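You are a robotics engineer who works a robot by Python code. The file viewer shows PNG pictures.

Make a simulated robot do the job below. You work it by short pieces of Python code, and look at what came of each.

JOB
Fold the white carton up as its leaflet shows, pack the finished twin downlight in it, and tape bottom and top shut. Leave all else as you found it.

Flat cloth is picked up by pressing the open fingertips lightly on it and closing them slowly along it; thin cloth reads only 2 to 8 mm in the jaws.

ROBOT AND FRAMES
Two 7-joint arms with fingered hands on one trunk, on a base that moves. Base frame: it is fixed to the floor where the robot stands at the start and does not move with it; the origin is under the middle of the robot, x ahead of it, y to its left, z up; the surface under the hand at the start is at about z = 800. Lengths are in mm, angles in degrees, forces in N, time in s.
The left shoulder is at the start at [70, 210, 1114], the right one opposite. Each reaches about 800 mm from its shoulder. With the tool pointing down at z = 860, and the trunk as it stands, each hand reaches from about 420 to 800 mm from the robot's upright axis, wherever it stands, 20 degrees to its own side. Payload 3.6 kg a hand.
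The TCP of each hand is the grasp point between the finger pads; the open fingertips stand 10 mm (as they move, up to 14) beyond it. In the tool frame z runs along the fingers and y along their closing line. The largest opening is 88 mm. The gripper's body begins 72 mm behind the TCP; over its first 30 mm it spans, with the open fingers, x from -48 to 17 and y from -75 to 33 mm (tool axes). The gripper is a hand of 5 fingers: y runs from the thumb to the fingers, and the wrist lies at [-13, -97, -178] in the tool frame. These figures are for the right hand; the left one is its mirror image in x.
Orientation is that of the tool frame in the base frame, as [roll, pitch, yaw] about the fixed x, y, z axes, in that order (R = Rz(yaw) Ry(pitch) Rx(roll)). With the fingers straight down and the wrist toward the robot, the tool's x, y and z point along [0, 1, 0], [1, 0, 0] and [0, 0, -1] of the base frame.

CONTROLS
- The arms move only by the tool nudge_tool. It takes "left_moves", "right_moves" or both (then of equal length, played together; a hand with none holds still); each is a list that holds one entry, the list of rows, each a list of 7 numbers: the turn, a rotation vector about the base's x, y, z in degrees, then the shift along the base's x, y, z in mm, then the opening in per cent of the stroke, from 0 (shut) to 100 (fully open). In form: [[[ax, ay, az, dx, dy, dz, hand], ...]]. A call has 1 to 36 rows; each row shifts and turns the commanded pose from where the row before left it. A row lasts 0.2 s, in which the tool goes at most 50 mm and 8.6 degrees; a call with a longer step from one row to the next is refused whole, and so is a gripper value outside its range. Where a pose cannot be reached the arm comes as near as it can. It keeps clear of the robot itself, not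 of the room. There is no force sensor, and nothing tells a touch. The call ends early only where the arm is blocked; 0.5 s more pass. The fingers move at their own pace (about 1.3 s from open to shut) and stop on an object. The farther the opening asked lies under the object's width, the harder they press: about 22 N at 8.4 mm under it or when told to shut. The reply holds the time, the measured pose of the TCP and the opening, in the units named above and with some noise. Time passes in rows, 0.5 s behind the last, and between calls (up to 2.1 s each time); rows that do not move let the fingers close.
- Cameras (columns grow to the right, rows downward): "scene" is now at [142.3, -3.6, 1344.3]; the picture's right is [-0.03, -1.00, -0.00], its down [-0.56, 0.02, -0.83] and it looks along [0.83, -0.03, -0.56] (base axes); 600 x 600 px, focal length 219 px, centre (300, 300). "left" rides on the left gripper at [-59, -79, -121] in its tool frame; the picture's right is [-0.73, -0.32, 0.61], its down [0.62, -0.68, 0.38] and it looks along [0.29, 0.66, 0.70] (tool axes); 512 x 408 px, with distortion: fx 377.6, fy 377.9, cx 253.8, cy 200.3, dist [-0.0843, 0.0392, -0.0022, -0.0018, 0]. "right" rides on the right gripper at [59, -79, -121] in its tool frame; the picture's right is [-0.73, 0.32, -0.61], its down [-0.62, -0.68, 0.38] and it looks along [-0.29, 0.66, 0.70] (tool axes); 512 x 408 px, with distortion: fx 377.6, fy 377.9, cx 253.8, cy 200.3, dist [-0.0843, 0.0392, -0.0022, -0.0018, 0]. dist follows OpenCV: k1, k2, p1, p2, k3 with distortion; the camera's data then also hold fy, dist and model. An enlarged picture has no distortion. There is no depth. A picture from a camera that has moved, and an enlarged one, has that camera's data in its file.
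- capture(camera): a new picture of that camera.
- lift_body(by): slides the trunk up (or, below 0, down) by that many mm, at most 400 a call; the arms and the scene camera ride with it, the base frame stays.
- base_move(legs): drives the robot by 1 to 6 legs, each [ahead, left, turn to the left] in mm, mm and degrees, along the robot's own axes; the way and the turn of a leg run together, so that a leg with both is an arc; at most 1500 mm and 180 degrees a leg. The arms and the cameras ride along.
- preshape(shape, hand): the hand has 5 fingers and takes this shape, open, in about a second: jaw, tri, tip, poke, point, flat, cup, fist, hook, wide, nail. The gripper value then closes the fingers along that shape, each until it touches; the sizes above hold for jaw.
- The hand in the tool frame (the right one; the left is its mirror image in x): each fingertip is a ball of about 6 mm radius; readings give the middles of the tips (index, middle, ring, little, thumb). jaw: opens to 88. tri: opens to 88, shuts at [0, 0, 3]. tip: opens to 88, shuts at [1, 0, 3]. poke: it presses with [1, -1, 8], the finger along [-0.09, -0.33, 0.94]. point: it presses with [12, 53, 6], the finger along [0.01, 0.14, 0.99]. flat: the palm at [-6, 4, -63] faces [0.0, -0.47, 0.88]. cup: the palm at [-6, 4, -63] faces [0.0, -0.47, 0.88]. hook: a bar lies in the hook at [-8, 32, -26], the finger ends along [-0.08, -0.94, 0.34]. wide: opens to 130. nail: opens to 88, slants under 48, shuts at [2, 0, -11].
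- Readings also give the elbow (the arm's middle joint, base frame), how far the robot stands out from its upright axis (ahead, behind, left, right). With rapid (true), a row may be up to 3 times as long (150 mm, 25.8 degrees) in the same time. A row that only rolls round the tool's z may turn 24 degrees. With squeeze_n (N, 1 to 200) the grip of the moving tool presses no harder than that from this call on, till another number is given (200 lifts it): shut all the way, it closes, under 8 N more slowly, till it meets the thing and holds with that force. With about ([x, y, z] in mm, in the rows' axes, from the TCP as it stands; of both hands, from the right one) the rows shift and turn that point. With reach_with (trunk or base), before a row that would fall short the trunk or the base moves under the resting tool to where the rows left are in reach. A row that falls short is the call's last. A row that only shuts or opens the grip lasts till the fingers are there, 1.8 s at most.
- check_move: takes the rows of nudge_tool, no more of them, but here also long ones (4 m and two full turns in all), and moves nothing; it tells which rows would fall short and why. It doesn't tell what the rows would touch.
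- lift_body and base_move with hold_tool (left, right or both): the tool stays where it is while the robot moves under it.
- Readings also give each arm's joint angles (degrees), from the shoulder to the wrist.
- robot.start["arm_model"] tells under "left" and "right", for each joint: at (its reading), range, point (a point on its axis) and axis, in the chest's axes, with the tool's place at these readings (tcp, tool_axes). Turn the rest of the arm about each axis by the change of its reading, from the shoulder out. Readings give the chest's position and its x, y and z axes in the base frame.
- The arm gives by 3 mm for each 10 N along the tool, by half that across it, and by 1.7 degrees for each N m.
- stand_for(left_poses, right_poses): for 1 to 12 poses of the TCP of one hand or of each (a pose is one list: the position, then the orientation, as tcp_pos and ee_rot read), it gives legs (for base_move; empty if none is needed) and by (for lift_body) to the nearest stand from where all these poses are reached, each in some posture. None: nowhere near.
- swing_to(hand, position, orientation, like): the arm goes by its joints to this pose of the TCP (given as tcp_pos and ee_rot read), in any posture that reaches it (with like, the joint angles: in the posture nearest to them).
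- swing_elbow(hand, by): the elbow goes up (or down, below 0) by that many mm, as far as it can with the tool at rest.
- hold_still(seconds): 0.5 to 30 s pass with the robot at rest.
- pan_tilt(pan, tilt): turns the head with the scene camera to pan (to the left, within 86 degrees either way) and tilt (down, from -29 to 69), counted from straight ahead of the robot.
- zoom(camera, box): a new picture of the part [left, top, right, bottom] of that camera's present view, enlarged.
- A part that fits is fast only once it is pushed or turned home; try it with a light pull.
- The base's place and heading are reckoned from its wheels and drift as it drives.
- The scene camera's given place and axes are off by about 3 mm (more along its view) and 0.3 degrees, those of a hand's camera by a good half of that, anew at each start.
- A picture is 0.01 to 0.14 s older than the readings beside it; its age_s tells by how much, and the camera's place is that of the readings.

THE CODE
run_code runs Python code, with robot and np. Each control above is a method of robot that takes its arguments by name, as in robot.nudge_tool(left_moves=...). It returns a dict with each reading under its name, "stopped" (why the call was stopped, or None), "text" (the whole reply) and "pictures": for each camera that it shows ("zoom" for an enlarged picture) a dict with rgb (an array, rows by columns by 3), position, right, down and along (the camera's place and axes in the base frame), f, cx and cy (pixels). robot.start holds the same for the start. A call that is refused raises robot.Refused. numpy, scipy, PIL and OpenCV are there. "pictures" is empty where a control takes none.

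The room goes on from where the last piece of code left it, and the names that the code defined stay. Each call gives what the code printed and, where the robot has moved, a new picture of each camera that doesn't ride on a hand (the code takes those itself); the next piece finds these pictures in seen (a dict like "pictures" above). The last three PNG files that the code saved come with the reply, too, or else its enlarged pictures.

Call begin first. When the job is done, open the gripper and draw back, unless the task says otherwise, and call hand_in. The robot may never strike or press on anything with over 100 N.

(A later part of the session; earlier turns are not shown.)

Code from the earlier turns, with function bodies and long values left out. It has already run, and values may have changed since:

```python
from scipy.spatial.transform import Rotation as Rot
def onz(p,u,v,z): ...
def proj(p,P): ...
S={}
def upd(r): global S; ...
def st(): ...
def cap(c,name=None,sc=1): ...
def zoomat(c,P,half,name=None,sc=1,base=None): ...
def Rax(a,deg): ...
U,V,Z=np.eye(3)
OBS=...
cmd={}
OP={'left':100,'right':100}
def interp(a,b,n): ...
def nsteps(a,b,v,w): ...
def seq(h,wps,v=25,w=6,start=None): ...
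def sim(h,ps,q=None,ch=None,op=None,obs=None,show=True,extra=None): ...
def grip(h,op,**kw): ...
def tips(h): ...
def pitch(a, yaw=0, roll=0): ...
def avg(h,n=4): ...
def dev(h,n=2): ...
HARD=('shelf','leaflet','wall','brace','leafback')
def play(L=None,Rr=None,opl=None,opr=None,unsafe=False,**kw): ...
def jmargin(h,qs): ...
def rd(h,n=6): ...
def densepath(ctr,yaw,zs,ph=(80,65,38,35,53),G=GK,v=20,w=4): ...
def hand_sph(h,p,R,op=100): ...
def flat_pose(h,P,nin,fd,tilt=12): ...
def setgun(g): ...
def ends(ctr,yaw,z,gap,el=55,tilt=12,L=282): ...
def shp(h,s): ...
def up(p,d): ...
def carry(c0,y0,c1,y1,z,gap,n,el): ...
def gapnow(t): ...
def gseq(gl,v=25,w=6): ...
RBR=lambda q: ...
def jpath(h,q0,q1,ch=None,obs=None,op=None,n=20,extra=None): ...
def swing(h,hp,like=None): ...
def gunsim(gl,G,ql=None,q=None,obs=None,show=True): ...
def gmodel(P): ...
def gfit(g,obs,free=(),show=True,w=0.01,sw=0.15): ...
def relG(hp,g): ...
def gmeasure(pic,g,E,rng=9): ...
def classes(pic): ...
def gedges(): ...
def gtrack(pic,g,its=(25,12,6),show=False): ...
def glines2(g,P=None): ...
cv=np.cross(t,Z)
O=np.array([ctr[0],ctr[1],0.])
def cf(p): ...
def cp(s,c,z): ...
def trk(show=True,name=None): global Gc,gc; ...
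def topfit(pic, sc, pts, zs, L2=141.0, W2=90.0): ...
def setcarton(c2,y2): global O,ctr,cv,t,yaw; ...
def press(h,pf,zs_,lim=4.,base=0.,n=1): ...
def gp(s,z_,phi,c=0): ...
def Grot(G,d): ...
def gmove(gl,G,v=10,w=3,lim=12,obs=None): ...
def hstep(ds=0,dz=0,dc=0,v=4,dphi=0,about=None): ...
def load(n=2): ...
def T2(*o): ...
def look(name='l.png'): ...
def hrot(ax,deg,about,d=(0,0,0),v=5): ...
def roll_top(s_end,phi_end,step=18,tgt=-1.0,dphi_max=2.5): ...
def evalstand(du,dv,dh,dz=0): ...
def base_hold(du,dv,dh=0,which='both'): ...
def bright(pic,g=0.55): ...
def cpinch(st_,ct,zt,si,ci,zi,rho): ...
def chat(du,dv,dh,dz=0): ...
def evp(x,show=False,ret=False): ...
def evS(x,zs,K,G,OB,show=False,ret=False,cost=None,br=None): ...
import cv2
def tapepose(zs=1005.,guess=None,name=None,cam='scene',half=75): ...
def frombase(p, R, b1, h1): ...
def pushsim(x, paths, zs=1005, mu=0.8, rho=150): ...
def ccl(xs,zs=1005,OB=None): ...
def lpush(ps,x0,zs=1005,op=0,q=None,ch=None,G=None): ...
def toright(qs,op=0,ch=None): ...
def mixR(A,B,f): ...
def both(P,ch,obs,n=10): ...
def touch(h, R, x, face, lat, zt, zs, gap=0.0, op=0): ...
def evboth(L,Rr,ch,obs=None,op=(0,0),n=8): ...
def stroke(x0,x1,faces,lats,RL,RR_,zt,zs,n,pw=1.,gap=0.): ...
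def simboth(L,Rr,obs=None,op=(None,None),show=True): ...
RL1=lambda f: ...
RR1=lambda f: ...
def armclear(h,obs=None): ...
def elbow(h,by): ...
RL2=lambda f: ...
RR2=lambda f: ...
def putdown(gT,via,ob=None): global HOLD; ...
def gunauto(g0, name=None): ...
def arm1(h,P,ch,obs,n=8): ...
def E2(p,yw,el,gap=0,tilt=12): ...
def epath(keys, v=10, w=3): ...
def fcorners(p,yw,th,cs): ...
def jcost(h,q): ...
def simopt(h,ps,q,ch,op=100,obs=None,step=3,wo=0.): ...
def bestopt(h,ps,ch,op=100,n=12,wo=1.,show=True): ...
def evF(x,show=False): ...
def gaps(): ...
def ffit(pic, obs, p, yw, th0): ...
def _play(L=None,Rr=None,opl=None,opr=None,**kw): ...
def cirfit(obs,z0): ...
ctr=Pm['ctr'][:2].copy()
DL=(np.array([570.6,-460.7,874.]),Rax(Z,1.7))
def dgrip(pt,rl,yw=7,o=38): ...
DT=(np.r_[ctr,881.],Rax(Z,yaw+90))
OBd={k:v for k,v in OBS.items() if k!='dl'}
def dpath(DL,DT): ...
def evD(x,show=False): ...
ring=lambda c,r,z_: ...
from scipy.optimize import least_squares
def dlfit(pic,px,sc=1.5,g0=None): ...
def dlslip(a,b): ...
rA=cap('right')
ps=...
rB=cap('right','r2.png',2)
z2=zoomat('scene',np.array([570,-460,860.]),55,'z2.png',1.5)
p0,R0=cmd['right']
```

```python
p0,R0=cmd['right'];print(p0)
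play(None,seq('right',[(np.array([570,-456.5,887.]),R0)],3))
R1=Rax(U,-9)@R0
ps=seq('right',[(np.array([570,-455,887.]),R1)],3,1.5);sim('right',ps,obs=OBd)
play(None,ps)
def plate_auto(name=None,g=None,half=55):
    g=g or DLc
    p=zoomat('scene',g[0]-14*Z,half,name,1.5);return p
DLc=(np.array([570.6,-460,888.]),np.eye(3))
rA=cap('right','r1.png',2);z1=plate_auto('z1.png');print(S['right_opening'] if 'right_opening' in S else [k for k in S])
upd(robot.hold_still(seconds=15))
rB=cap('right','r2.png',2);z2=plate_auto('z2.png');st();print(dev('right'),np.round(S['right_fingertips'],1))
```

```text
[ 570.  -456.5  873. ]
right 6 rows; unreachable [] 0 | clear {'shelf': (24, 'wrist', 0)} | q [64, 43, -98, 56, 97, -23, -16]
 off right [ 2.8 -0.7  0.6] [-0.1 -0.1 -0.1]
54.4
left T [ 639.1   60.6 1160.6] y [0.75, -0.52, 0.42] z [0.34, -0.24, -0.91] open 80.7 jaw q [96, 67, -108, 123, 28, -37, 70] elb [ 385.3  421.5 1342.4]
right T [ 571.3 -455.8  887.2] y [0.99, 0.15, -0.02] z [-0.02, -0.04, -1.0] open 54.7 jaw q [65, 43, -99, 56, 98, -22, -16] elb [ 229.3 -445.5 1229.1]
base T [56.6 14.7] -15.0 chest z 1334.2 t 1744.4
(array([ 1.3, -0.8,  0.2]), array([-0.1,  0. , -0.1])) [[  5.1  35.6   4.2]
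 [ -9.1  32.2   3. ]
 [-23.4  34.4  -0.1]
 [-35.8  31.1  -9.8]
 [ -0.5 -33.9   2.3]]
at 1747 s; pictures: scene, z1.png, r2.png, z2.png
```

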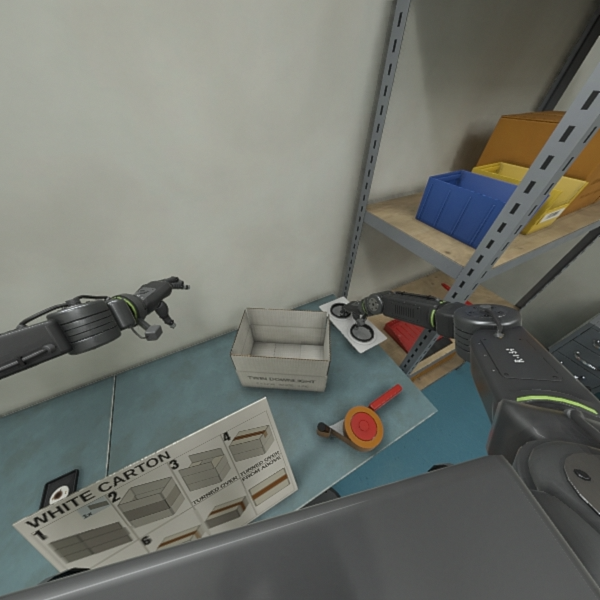

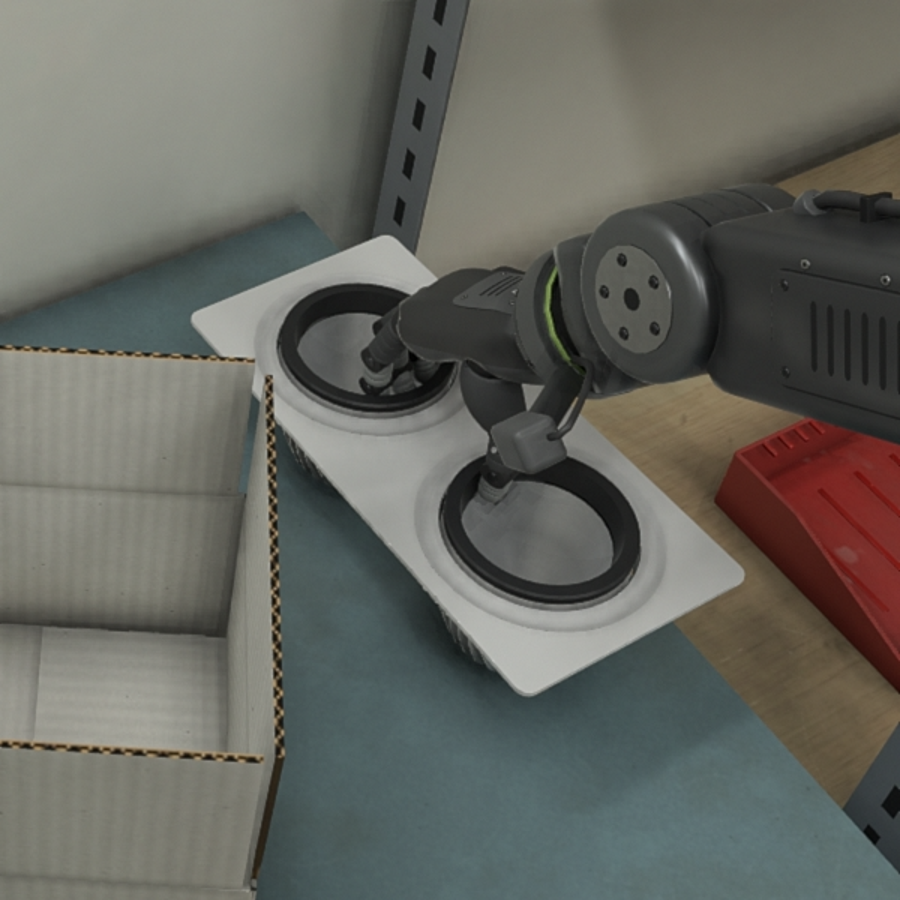

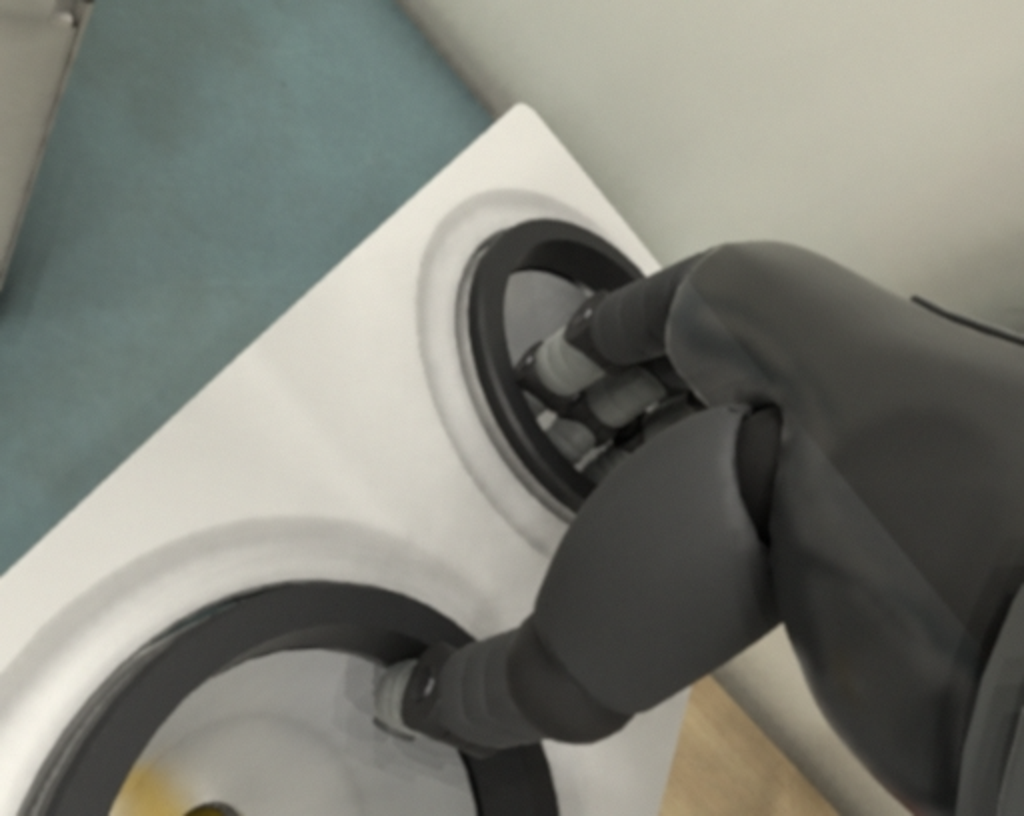

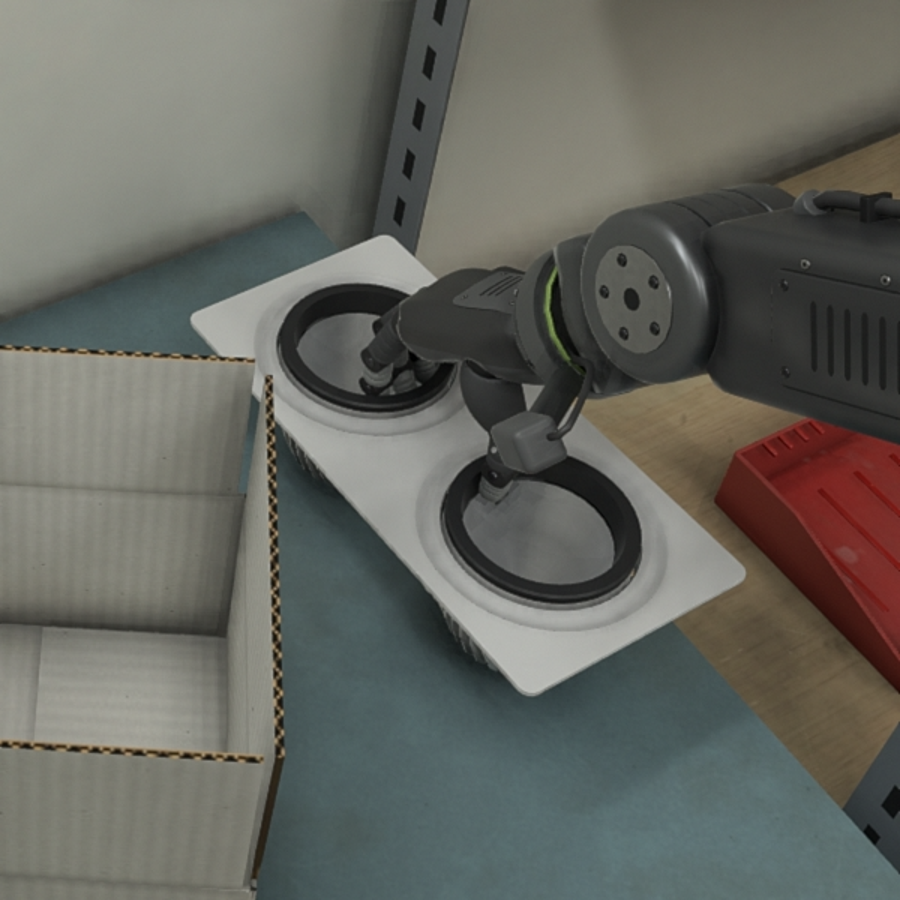

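```python
def dlfit(pic,px,sc=1.5,g0=None,zfix=None):
    g0=g0 or DL
    C=np.array([[129.5,64,0],[129.5,-64,0],[-129.5,-64,0],[-129.5,64,0]])
    px=np.array(px,float)/sc
    ok=~np.isnan(px[:,0])
    def res(x):
        R=Rot.from_rotvec(np.radians(x[3:])).as_matrix()@g0[1]
        return np.r_[(proj(pic,(g0[0]+x[:3])+C@R.T)-px)[ok].ravel(),0 if zfix is None else (g0[0][2]+x[2]-zfix)*2]
    r=least_squares(res,np.zeros(6));print((g0[0]+r.x[:3]).round(1),r.x[3:].round(1),np.abs(r.fun).max().round(1))
    return g0[0]+r.x[:3],Rot.from_rotvec(np.radians(r.x[3:])).as_matrix()@g0[1]
g=dlfit(z2,[(188,319),(389,232),(750,576),(526,700)])
g=dlfit(z2,[(188,319),(389,232),(750,576),(526,700)],zfix=885)
hp=avg('right',3)
Gd2=(g[1].T@(hp[0]-g[0]),g[1].T@hp[1]);print(Gd2[0],np.degrees(Rot.from_matrix(Gd2[1]@pitch(0).T).as_rotvec()))
print(list(OBd.keys()));print({k:(np.round(v[0]).tolist(),np.round(v[2]).tolist()) for k,v in OBd.items()})
DLc=g
def dps(gs,v=15,w=3,g0=None,G=None):
    G=G or Gd2;cur=g0 or DLc;out=[]
    for b in gs: out+=interp(cur,b,nsteps(cur,b,v,w));cur=b
    return [(p+R@G[0],R@G[1]) for p,R in out],out
up_=lambda g,dz:(g[0]+dz*Z,g[1])
ps,gs=dps([(np.array([570,-440,1110.]),DL[1]),up_(DT,228),DT])
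qs,bad,best=sim('right',ps,obs=OBd,op=62);print(jmargin('right',qs))
```

```text
[ 572.5 -461.4  882. ] [-0.   1.7  0.8] 0.4
[ 571.  -459.6  884.9] [0.1 2.  0.6] 0.7
[0.3 3.7 2.3] [-2.3 -0.7  6.1]
['table', 'wall', 'shelf', 'leaflet', 'leafback', 'brace', 'roll', 'roll2', 'roller', 'handle', 'tape']
{'table': ([496.0, 231.0, 780.0], [300.0, 769.0, 20.0]), 'wall': ([854.0, 0.0, 1250.0], [46.0, 2000.0, 1250.0]), 'shelf': ([568.0, -1040.0, 1100.0], [240.0, 460.0, 1100.0]), 'leaflet': ([298.0, 157.0, 933.0], [4.0, 215.0, 153.0]), 'leafback': ([304.0, 157.0, 815.0], [82.0, 215.0, 15.0]), 'brace': ([338.0, 158.0, 880.0], [48.0, 192.0, 80.0]), 'roll': ([260.0, -283.0, 829.0], [48.0, 40.0, 28.0]), 'roll2': ([260.0, -283.0, 829.0], [40.0, 50.0, 28.0]), 'roller': ([304.0, -180.0, 829.0], [15.0, 20.0, 28.0]), 'handle': ([293.0, -405.0, 829.0], [63.0, 11.0, 16.0]), 'tape': ([271.0, -229.0, 829.0], [35.0, 35.0, 28.0])}
right 52 rows; unreachable [] 0 | clear {'shelf': (37, 'fa2', 12)} | q [62, 25, -96, 67, 105, -35, -57]
(31, 6)
at 1751 s; pictures: scene
```

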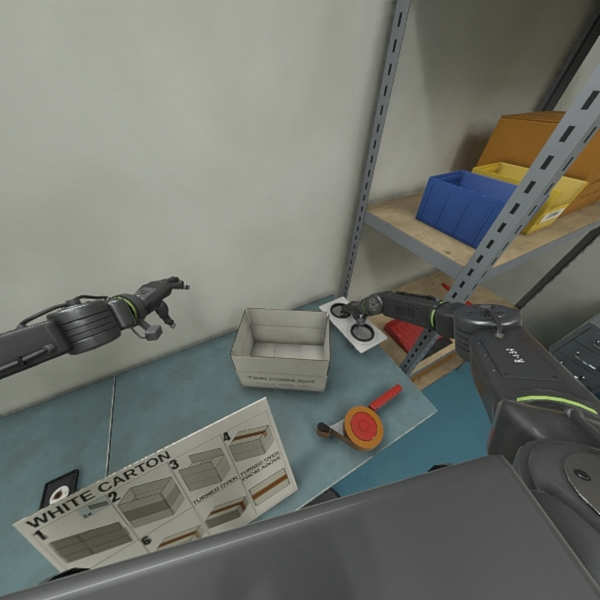

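```python
def dgo(gs,v=12,w=3,obs=None):
    global DLc
    ps,g=dps(gs,v,w);qs,bad,best=sim('right',ps,obs=obs or OBd,op=62)
    assert not bad and min(b[0] for b in best.values())>10
    play(None,ps);DLc=g[-1];print(armclear('right',OBd),np.round(S['right_joint angles']).astype(int).tolist(),S['right_opening'])
dgo([(np.array([570,-452,940.]),DL[1])],v=10)
dgo([(np.array([570,-446,1000.]),DL[1])],v=10)
dgo([(np.array([570,-440,1055.]),DL[1])],v=10)
r=cap('right','r2.png',2);z2=plate_auto('z2.png',half=70)
```

```text
right 6 rows; unreachable [] 0 | clear {'shelf': (44, 'fa1', 5)} | q [73, 49, -105, 69, 86, -23, 1]
{'shelf': (44, 'fa1')} [74, 49, -106, 70, 84, -23, 2] 51.8
right 7 rows; unreachable [] 0 | clear {'shelf': (41, 'fa1', 4)} | q [81, 53, -105, 78, 82, -30, 7]
{'shelf': (42, 'fa2')} [82, 54, -106, 79, 81, -30, 8] 51.8
right 6 rows; unreachable [] 0 | clear {'shelf': (40, 'fa2', 1)} | q [88, 56, -104, 84, 82, -36, 9]
{'shelf': (40, 'fa2')} [87, 56, -103, 85, 81, -37, 10] 51.7
at 1759 s; pictures: scene, r2.png, z2.png
```

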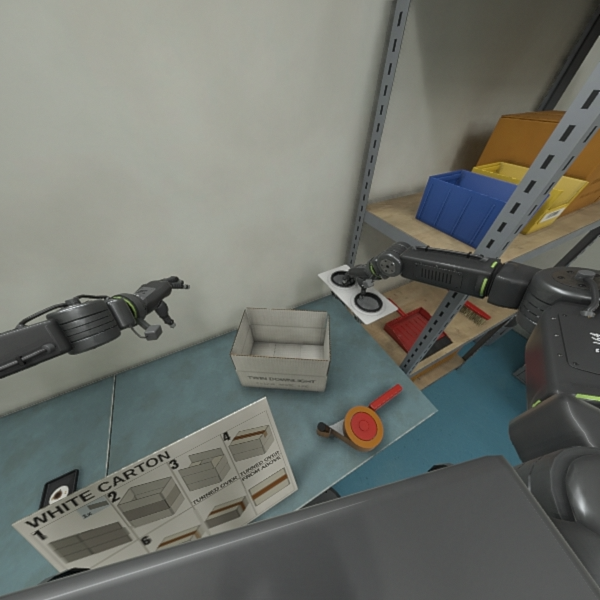

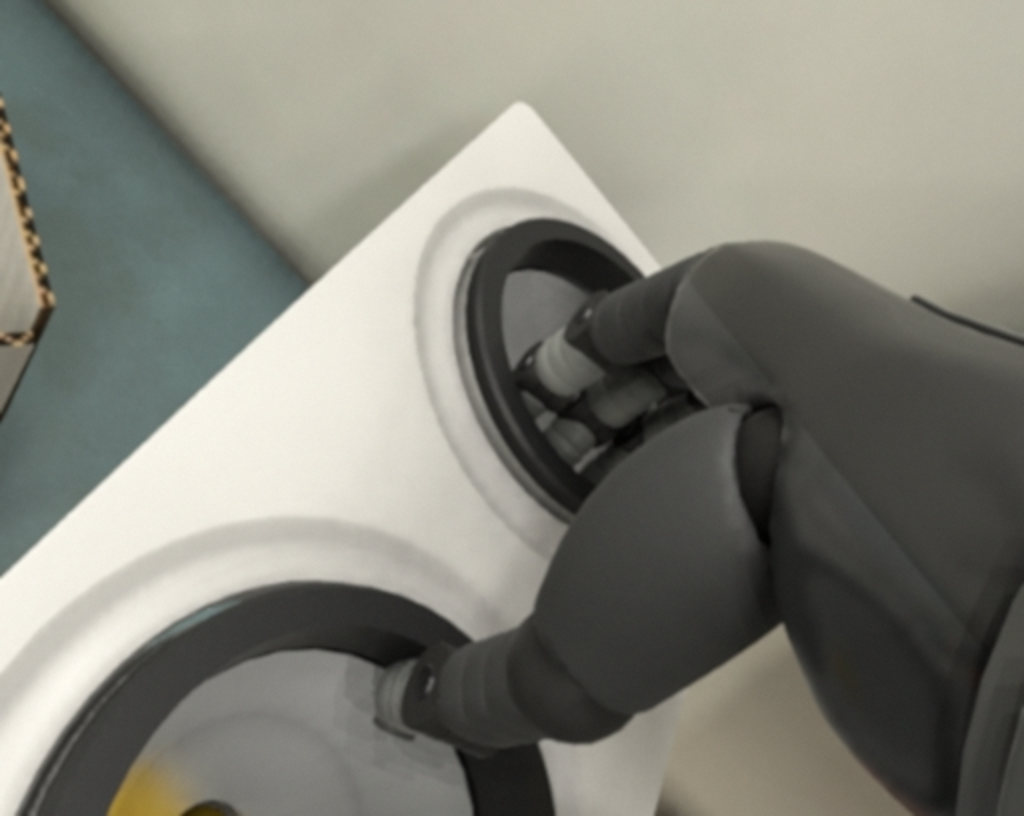

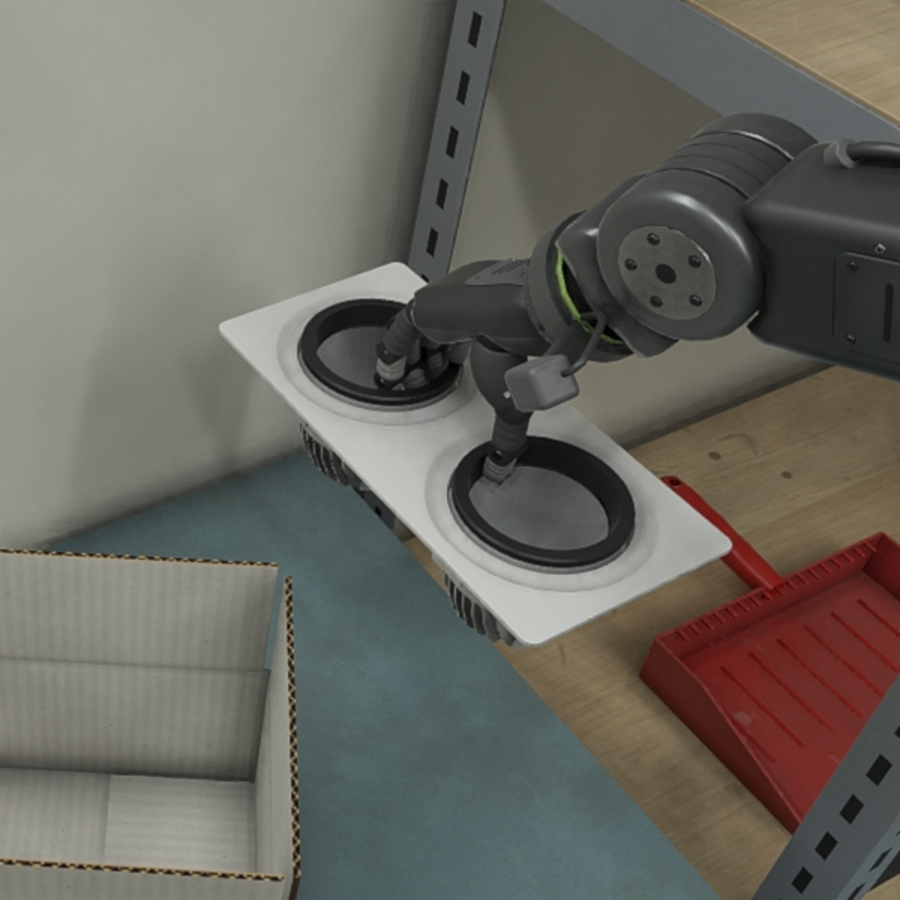

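```python
dgo([(np.array([570,-432,1103.]),DL[1])],v=10)
DT=(np.r_[ctr,881.]+4*cv,DT[1])
mid=(np.array([565,-330,1105.]),Rax(Z,22))
dgo([mid],v=12,w=3)
dgo([up_(DT,222)],v=12,w=3)
r=cap('right','r2.png',2);z2=zoomat('scene',np.r_[ctr,1030.],90,'z2.png',1.5)
```

```text
right 5 rows; unreachable [] 0 | clear {'shelf': (40, 'fa2', 0)} | q [92, 57, -102, 87, 83, -43, 11]
{'shelf': (42, 'fa2')} [94, 58, -104, 88, 83, -43, 11] 51.8
right 9 rows; unreachable [] 0 | clear {'shelf': (44, 'fa1', 0)} | q [94, 53, -103, 95, 89, -42, -1]
{'shelf': (61, 'fa0')} [93, 53, -101, 96, 89, -43, -1] 51.8
right 13 rows; unreachable [] 0 | clear {'shelf': (59, 'fa0', 0)} | q [87, 36, -95, 91, 106, -49, -34]
{} [87, 36, -94, 91, 105, -50, -34] 51.4
at 1770 s; pictures: scene, r2.png, z2.png
```

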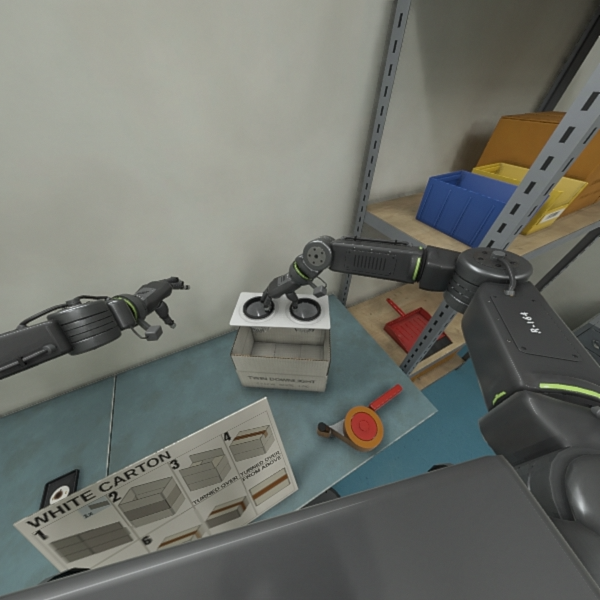

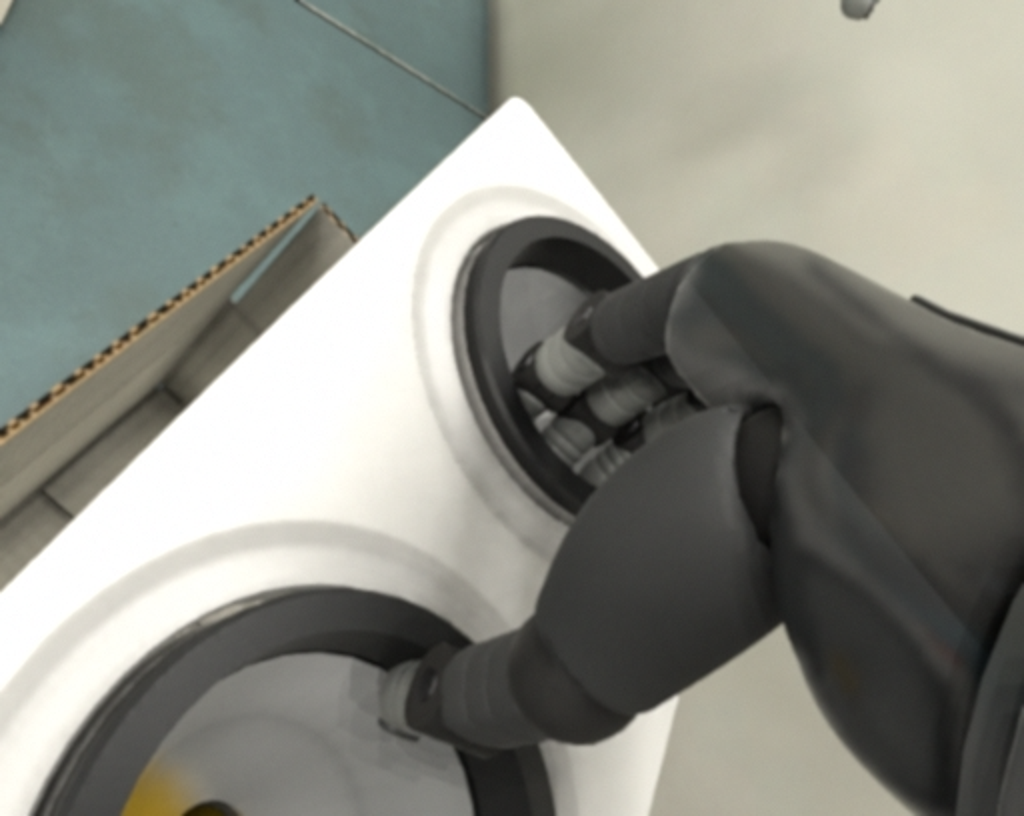

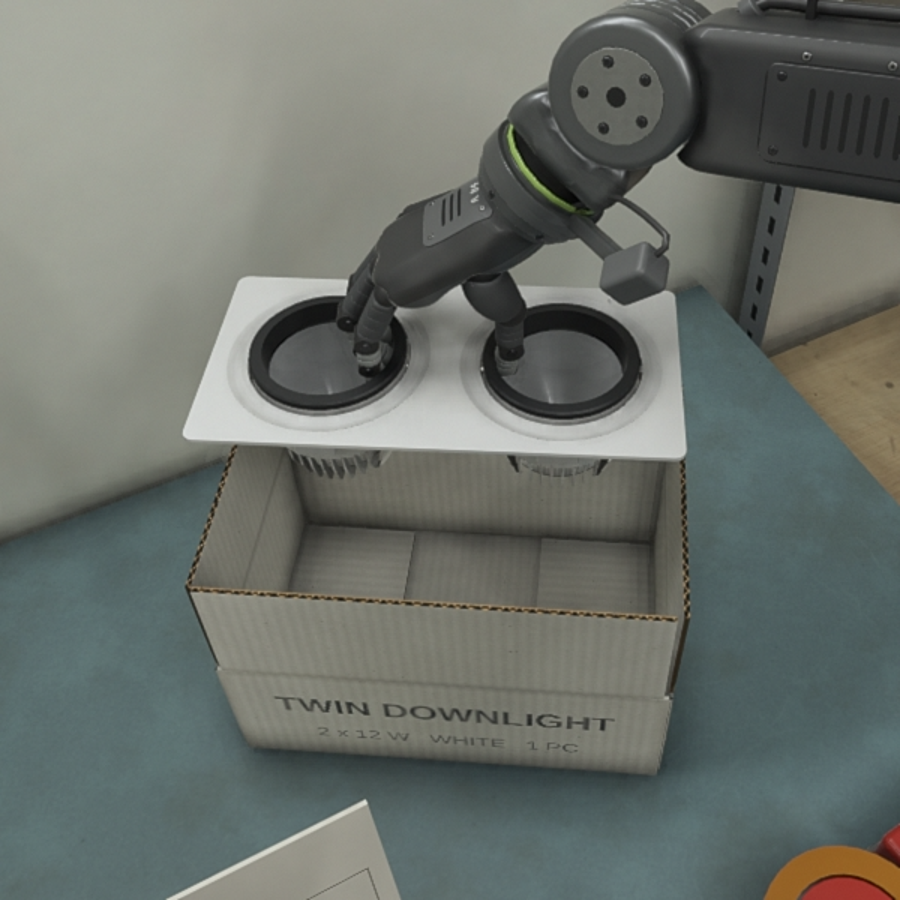

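```python
g=dlfit(z2,[(181,440),(241,275),(677,292),(687,461)],g0=DLc,zfix=1101)
print('plate in carton',cf(g[0]).round(1), 'O',O)
for px in((188,588),(678,618),(689,617),(234,447),(683,462)):
    print(px,cf(onz(z2,px[0]/1.5,px[1]/1.5,1003)).round(1))
for px in((219,667),(669,694)): print(px,cf(onz(z2,px[0]/1.5,px[1]/1.5,914)).round(1))
```

```text
[ 565.9 -178.8 1101.1] [1.1 1.4 0.9] 0.8
plate in carton [  -1.1    8.  1101.1] O [ 559.5 -173.8    0. ]
(188, 588) [ 138.9  -84.7 1003. ]
(678, 618) [-135.4  -85.5 1003. ]
(689, 617) [-141.4  -84.5 1003. ]
(234, 447) [ 138.8   15.3 1003. ]
(683, 462) [-141.4   21.9 1003. ]
(219, 667) [139.1 -86.8 914. ]
(669, 694) [-138.2  -86.4  914. ]
at 1770 s; pictures: none, as the robot has not moved
```

```python
dgo([up_(DT,135)],v=10)
z1=zoomat('scene',np.r_[ctr,980.],80,'z1.png',1.5)
dgo([up_(DT,105)],v=5);print(dev('right'))
z2=zoomat('scene',np.r_[ctr,980.],80,'z2.png',1.5);r=cap('right','r2.png',2)
```

```text
right 9 rows; unreachable [] 0 | clear {} | q [78, 34, -97, 86, 102, -42, -39]
{} [79, 34, -98, 86, 103, -42, -39] 50.2
right 6 rows; unreachable [] 0 | clear {} | q [75, 32, -98, 82, 103, -40, -43]
{} [75, 33, -98, 83, 102, -40, -42] 50.2
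(array([ 0.2, -0.6, -0.6]), array([0.2, 0. , 0. ]))
at 1779 s; pictures: scene, z1.png, z2.png, r2.png
```

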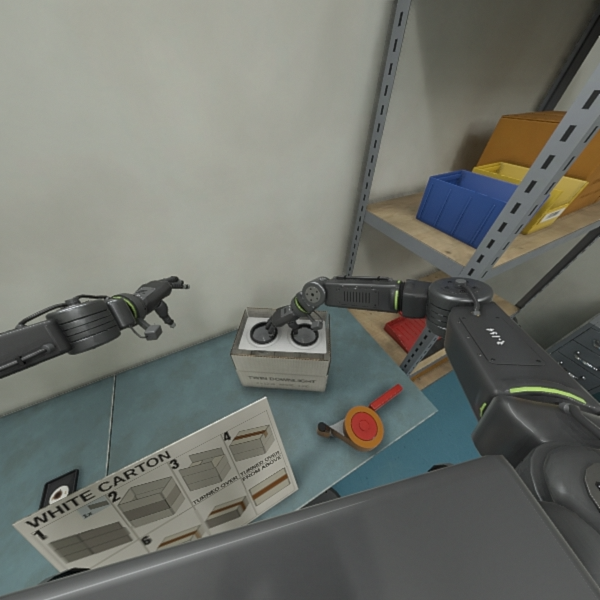

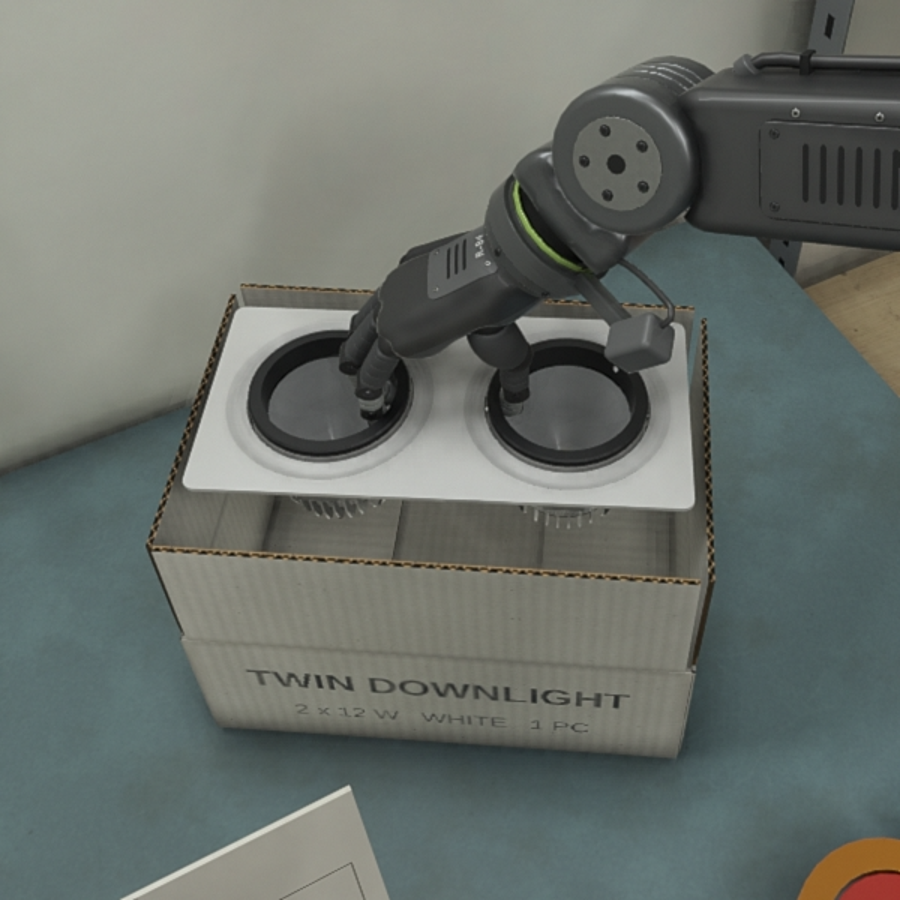

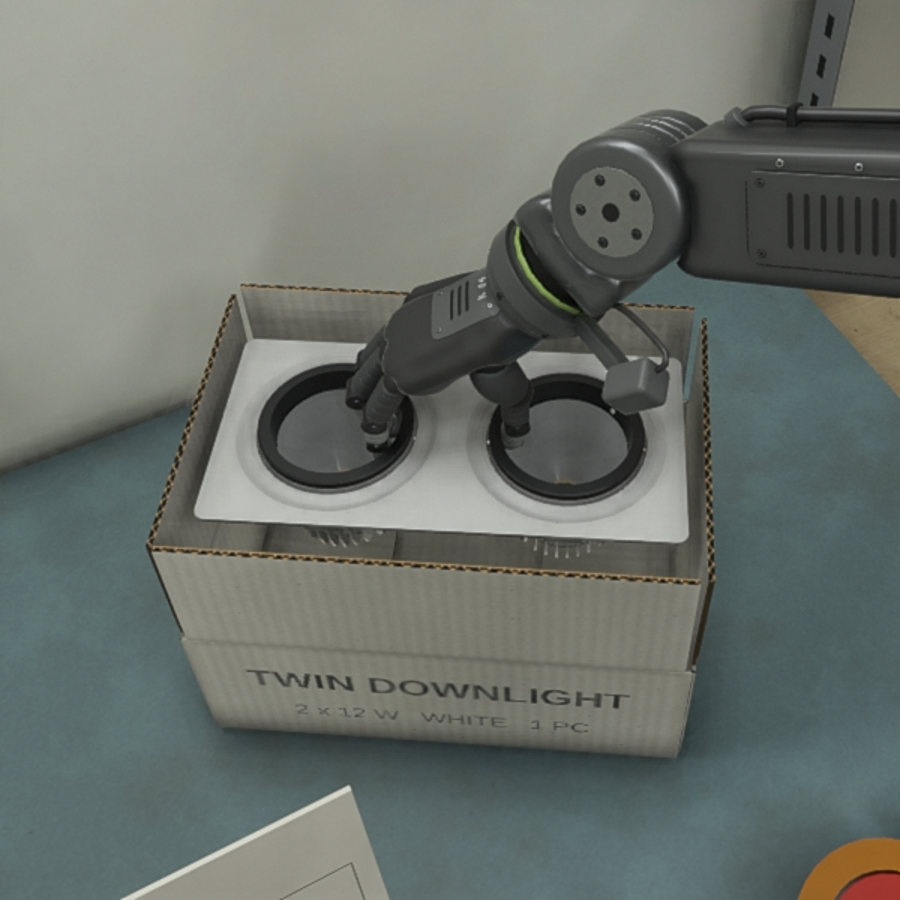

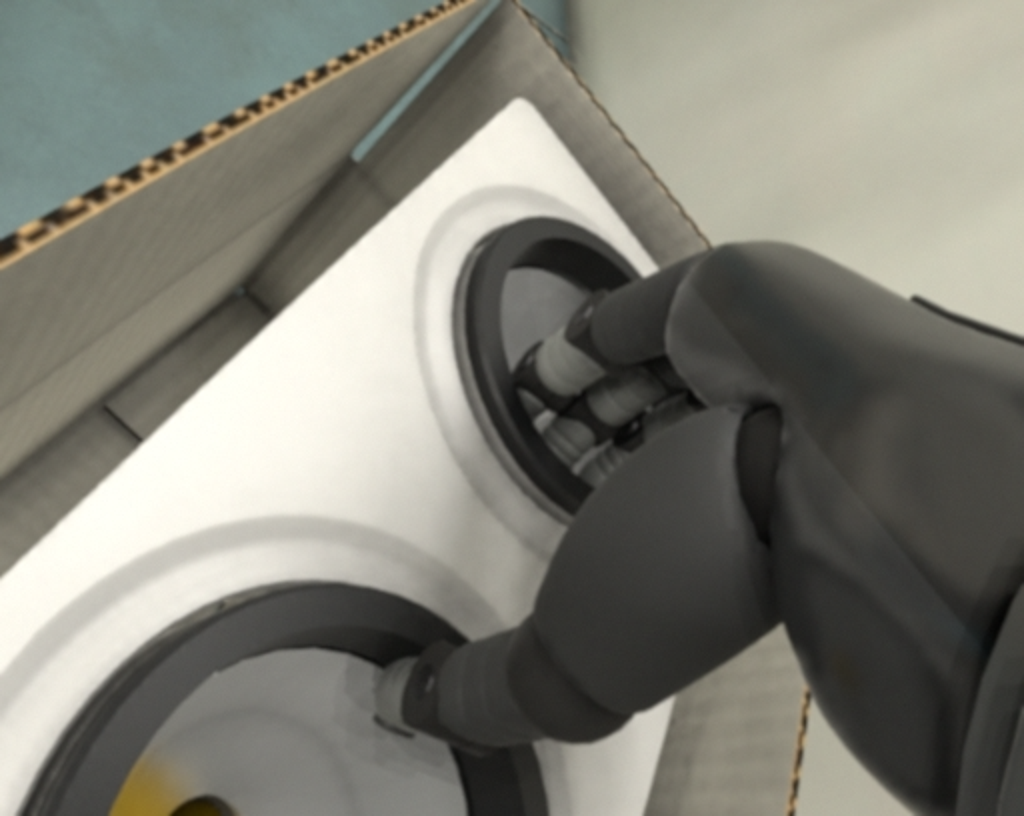

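```python
dgo([up_(DT,45)],v=10);print(dev('right'))
dgo([up_(DT,14)],v=6);d0=dev('right');print(d0)
z1=zoomat('scene',np.r_[ctr,980.],80,'z1.png',1.5)
for dz in(9,6,3,1,-1,-3,-5):
    dgo([up_(DT,dz)],v=3);d=dev('right');print(dz,(d[0]-d0[0]).round(1),(d[1]-d0[1]).round(2))
    if (d[0]-d0[0])[2]>2.0: break
z2=zoomat('scene',np.r_[ctr,980.],80,'z2.png',1.5);r=cap('right','r2.png',2)
```

```text
right 6 rows; unreachable [] 0 | clear {} | q [68, 29, -97, 74, 104, -37, -50]
{} [68, 29, -97, 75, 103, -37, -50] 50.4
(array([ 0.4, -1. , -0.3]), array([ 0.1,  0.1, -0.1]))
right 6 rows; unreachable [] 0 | clear {} | q [64, 26, -96, 69, 105, -36, -55]
{} [65, 27, -98, 70, 106, -35, -55] 50.4
(array([ 0.1, -0.9, -0.4]), array([ 0.1,  0. , -0. ]))
right 2 rows; unreachable [] 0 | clear {} | q [64, 26, -97, 68, 106, -35, -56]
{} [64, 26, -97, 69, 106, -35, -56] 50.4
9 [1.7 1.  0.8] [0. 0. 0.]
right 1 rows; unreachable [] 0 | clear {} | q [64, 26, -97, 67, 106, -35, -57]
{} [64, 26, -97, 68, 106, -35, -56] 50.4
6 [-0.4  1.6  1. ] [-0.   0.1  0.1]
right 1 rows; unreachable [] 0 | clear {} | q [63, 26, -97, 67, 106, -35, -57]
{'table': (79, 'm')} [63, 26, -97, 68, 106, -35, -56] 50.4
3 [ 0.6  1.1 -0.6] [-0.1  0.  -0. ]
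right 1 rows; unreachable [] 0 | clear {} | q [63, 25, -97, 66, 106, -35, -58]
{'table': (79, 'm')} [63, 26, -97, 67, 106, -35, -57] 51.1
1 [0.3 0.9 2.2] [0. 0. 0.]
at 1797 s; pictures: scene, z1.png, z2.png, r2.png
```

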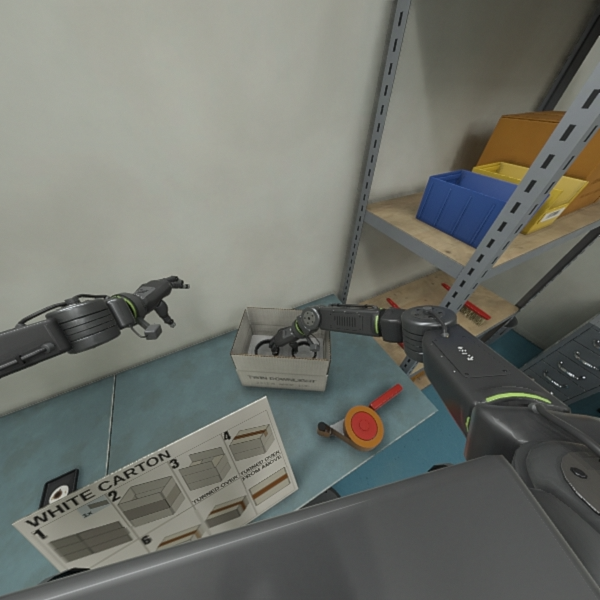

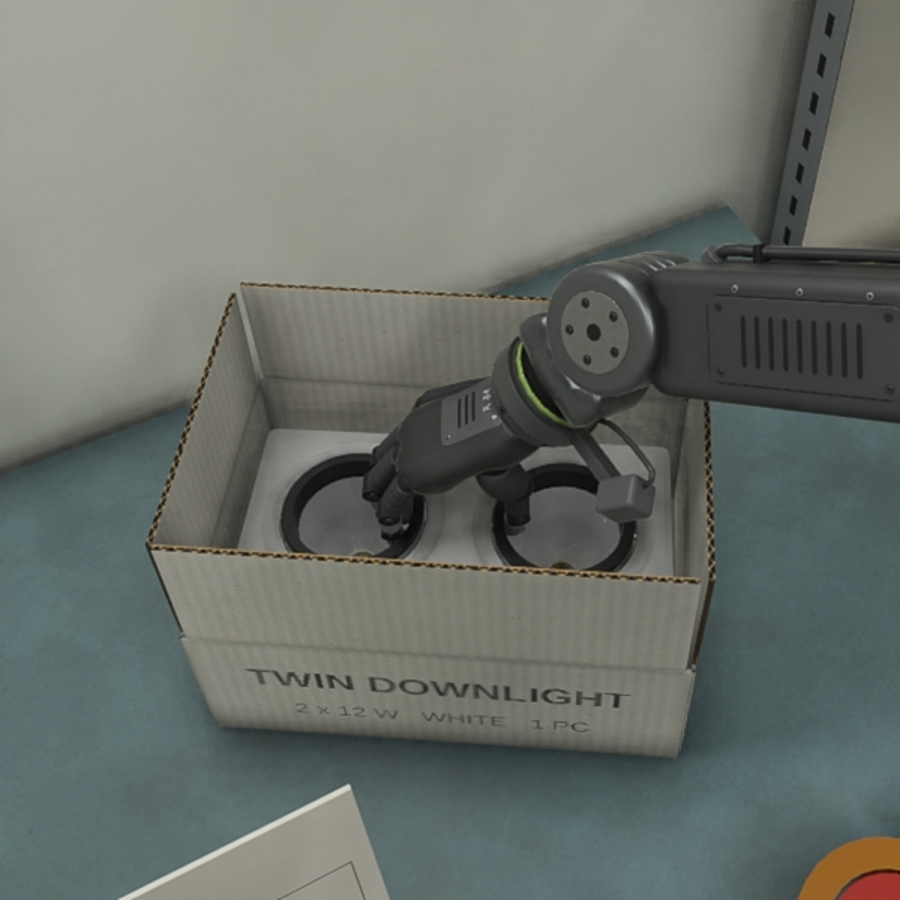

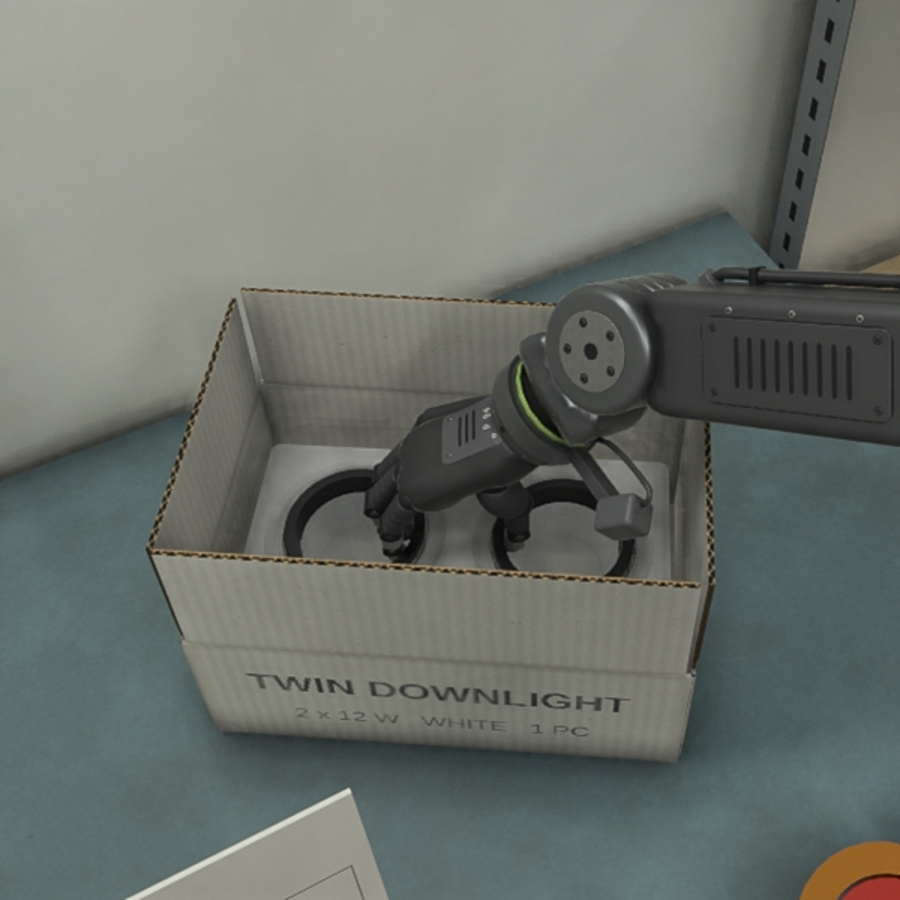

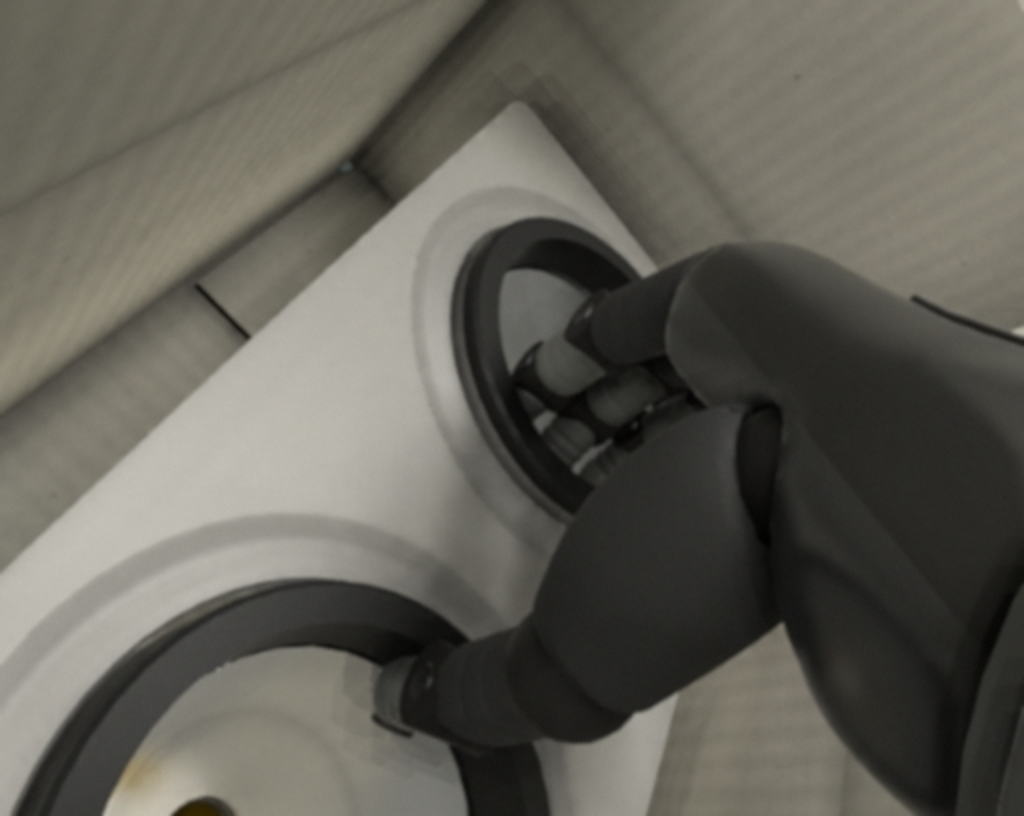

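```python
dgo([up_(DT,-1)],v=2);d=dev('right',3);print((d[0]-d0[0]).round(1),(d[1]-d0[1]).round(2))
grip('right',70);grip('right',86);print(S['right_opening'],dev('right'))
r=cap('right','r1.png',1.5)
p0,R0=cmd['right']
play(None,seq('right',[(p0+[0,0,20],R0)],5));r=cap('right','r2.png',1.5)
play(None,seq('right',[(p0+[0,0,190],R0)],20));print(armclear('right',OBd))
z2=zoomat('scene',np.r_[ctr,980.],80,'z2.png',1.5)
OBS.pop('dl',None);print(list(OBS),HARD)
```

```text
right 1 rows; unreachable [] 0 | clear {} | q [62, 25, -96, 65, 107, -35, -58]
{'table': (77, 'm')} [63, 26, -97, 67, 106, -35, -57] 51.2
[0.  0.2 1.8] [-0. -0. -0.]
75.9 (array([-0.7, -1. , -1.4]), array([ 0.1,  0. , -0. ]))
{}
['table', 'wall', 'shelf', 'leaflet', 'leafback', 'brace', 'roll', 'roll2', 'roller', 'handle', 'tape'] ('shelf', 'leaflet', 'wall', 'brace', 'leafback')
at 1810 s; pictures: scene, r1.png, r2.png, z2.png
```

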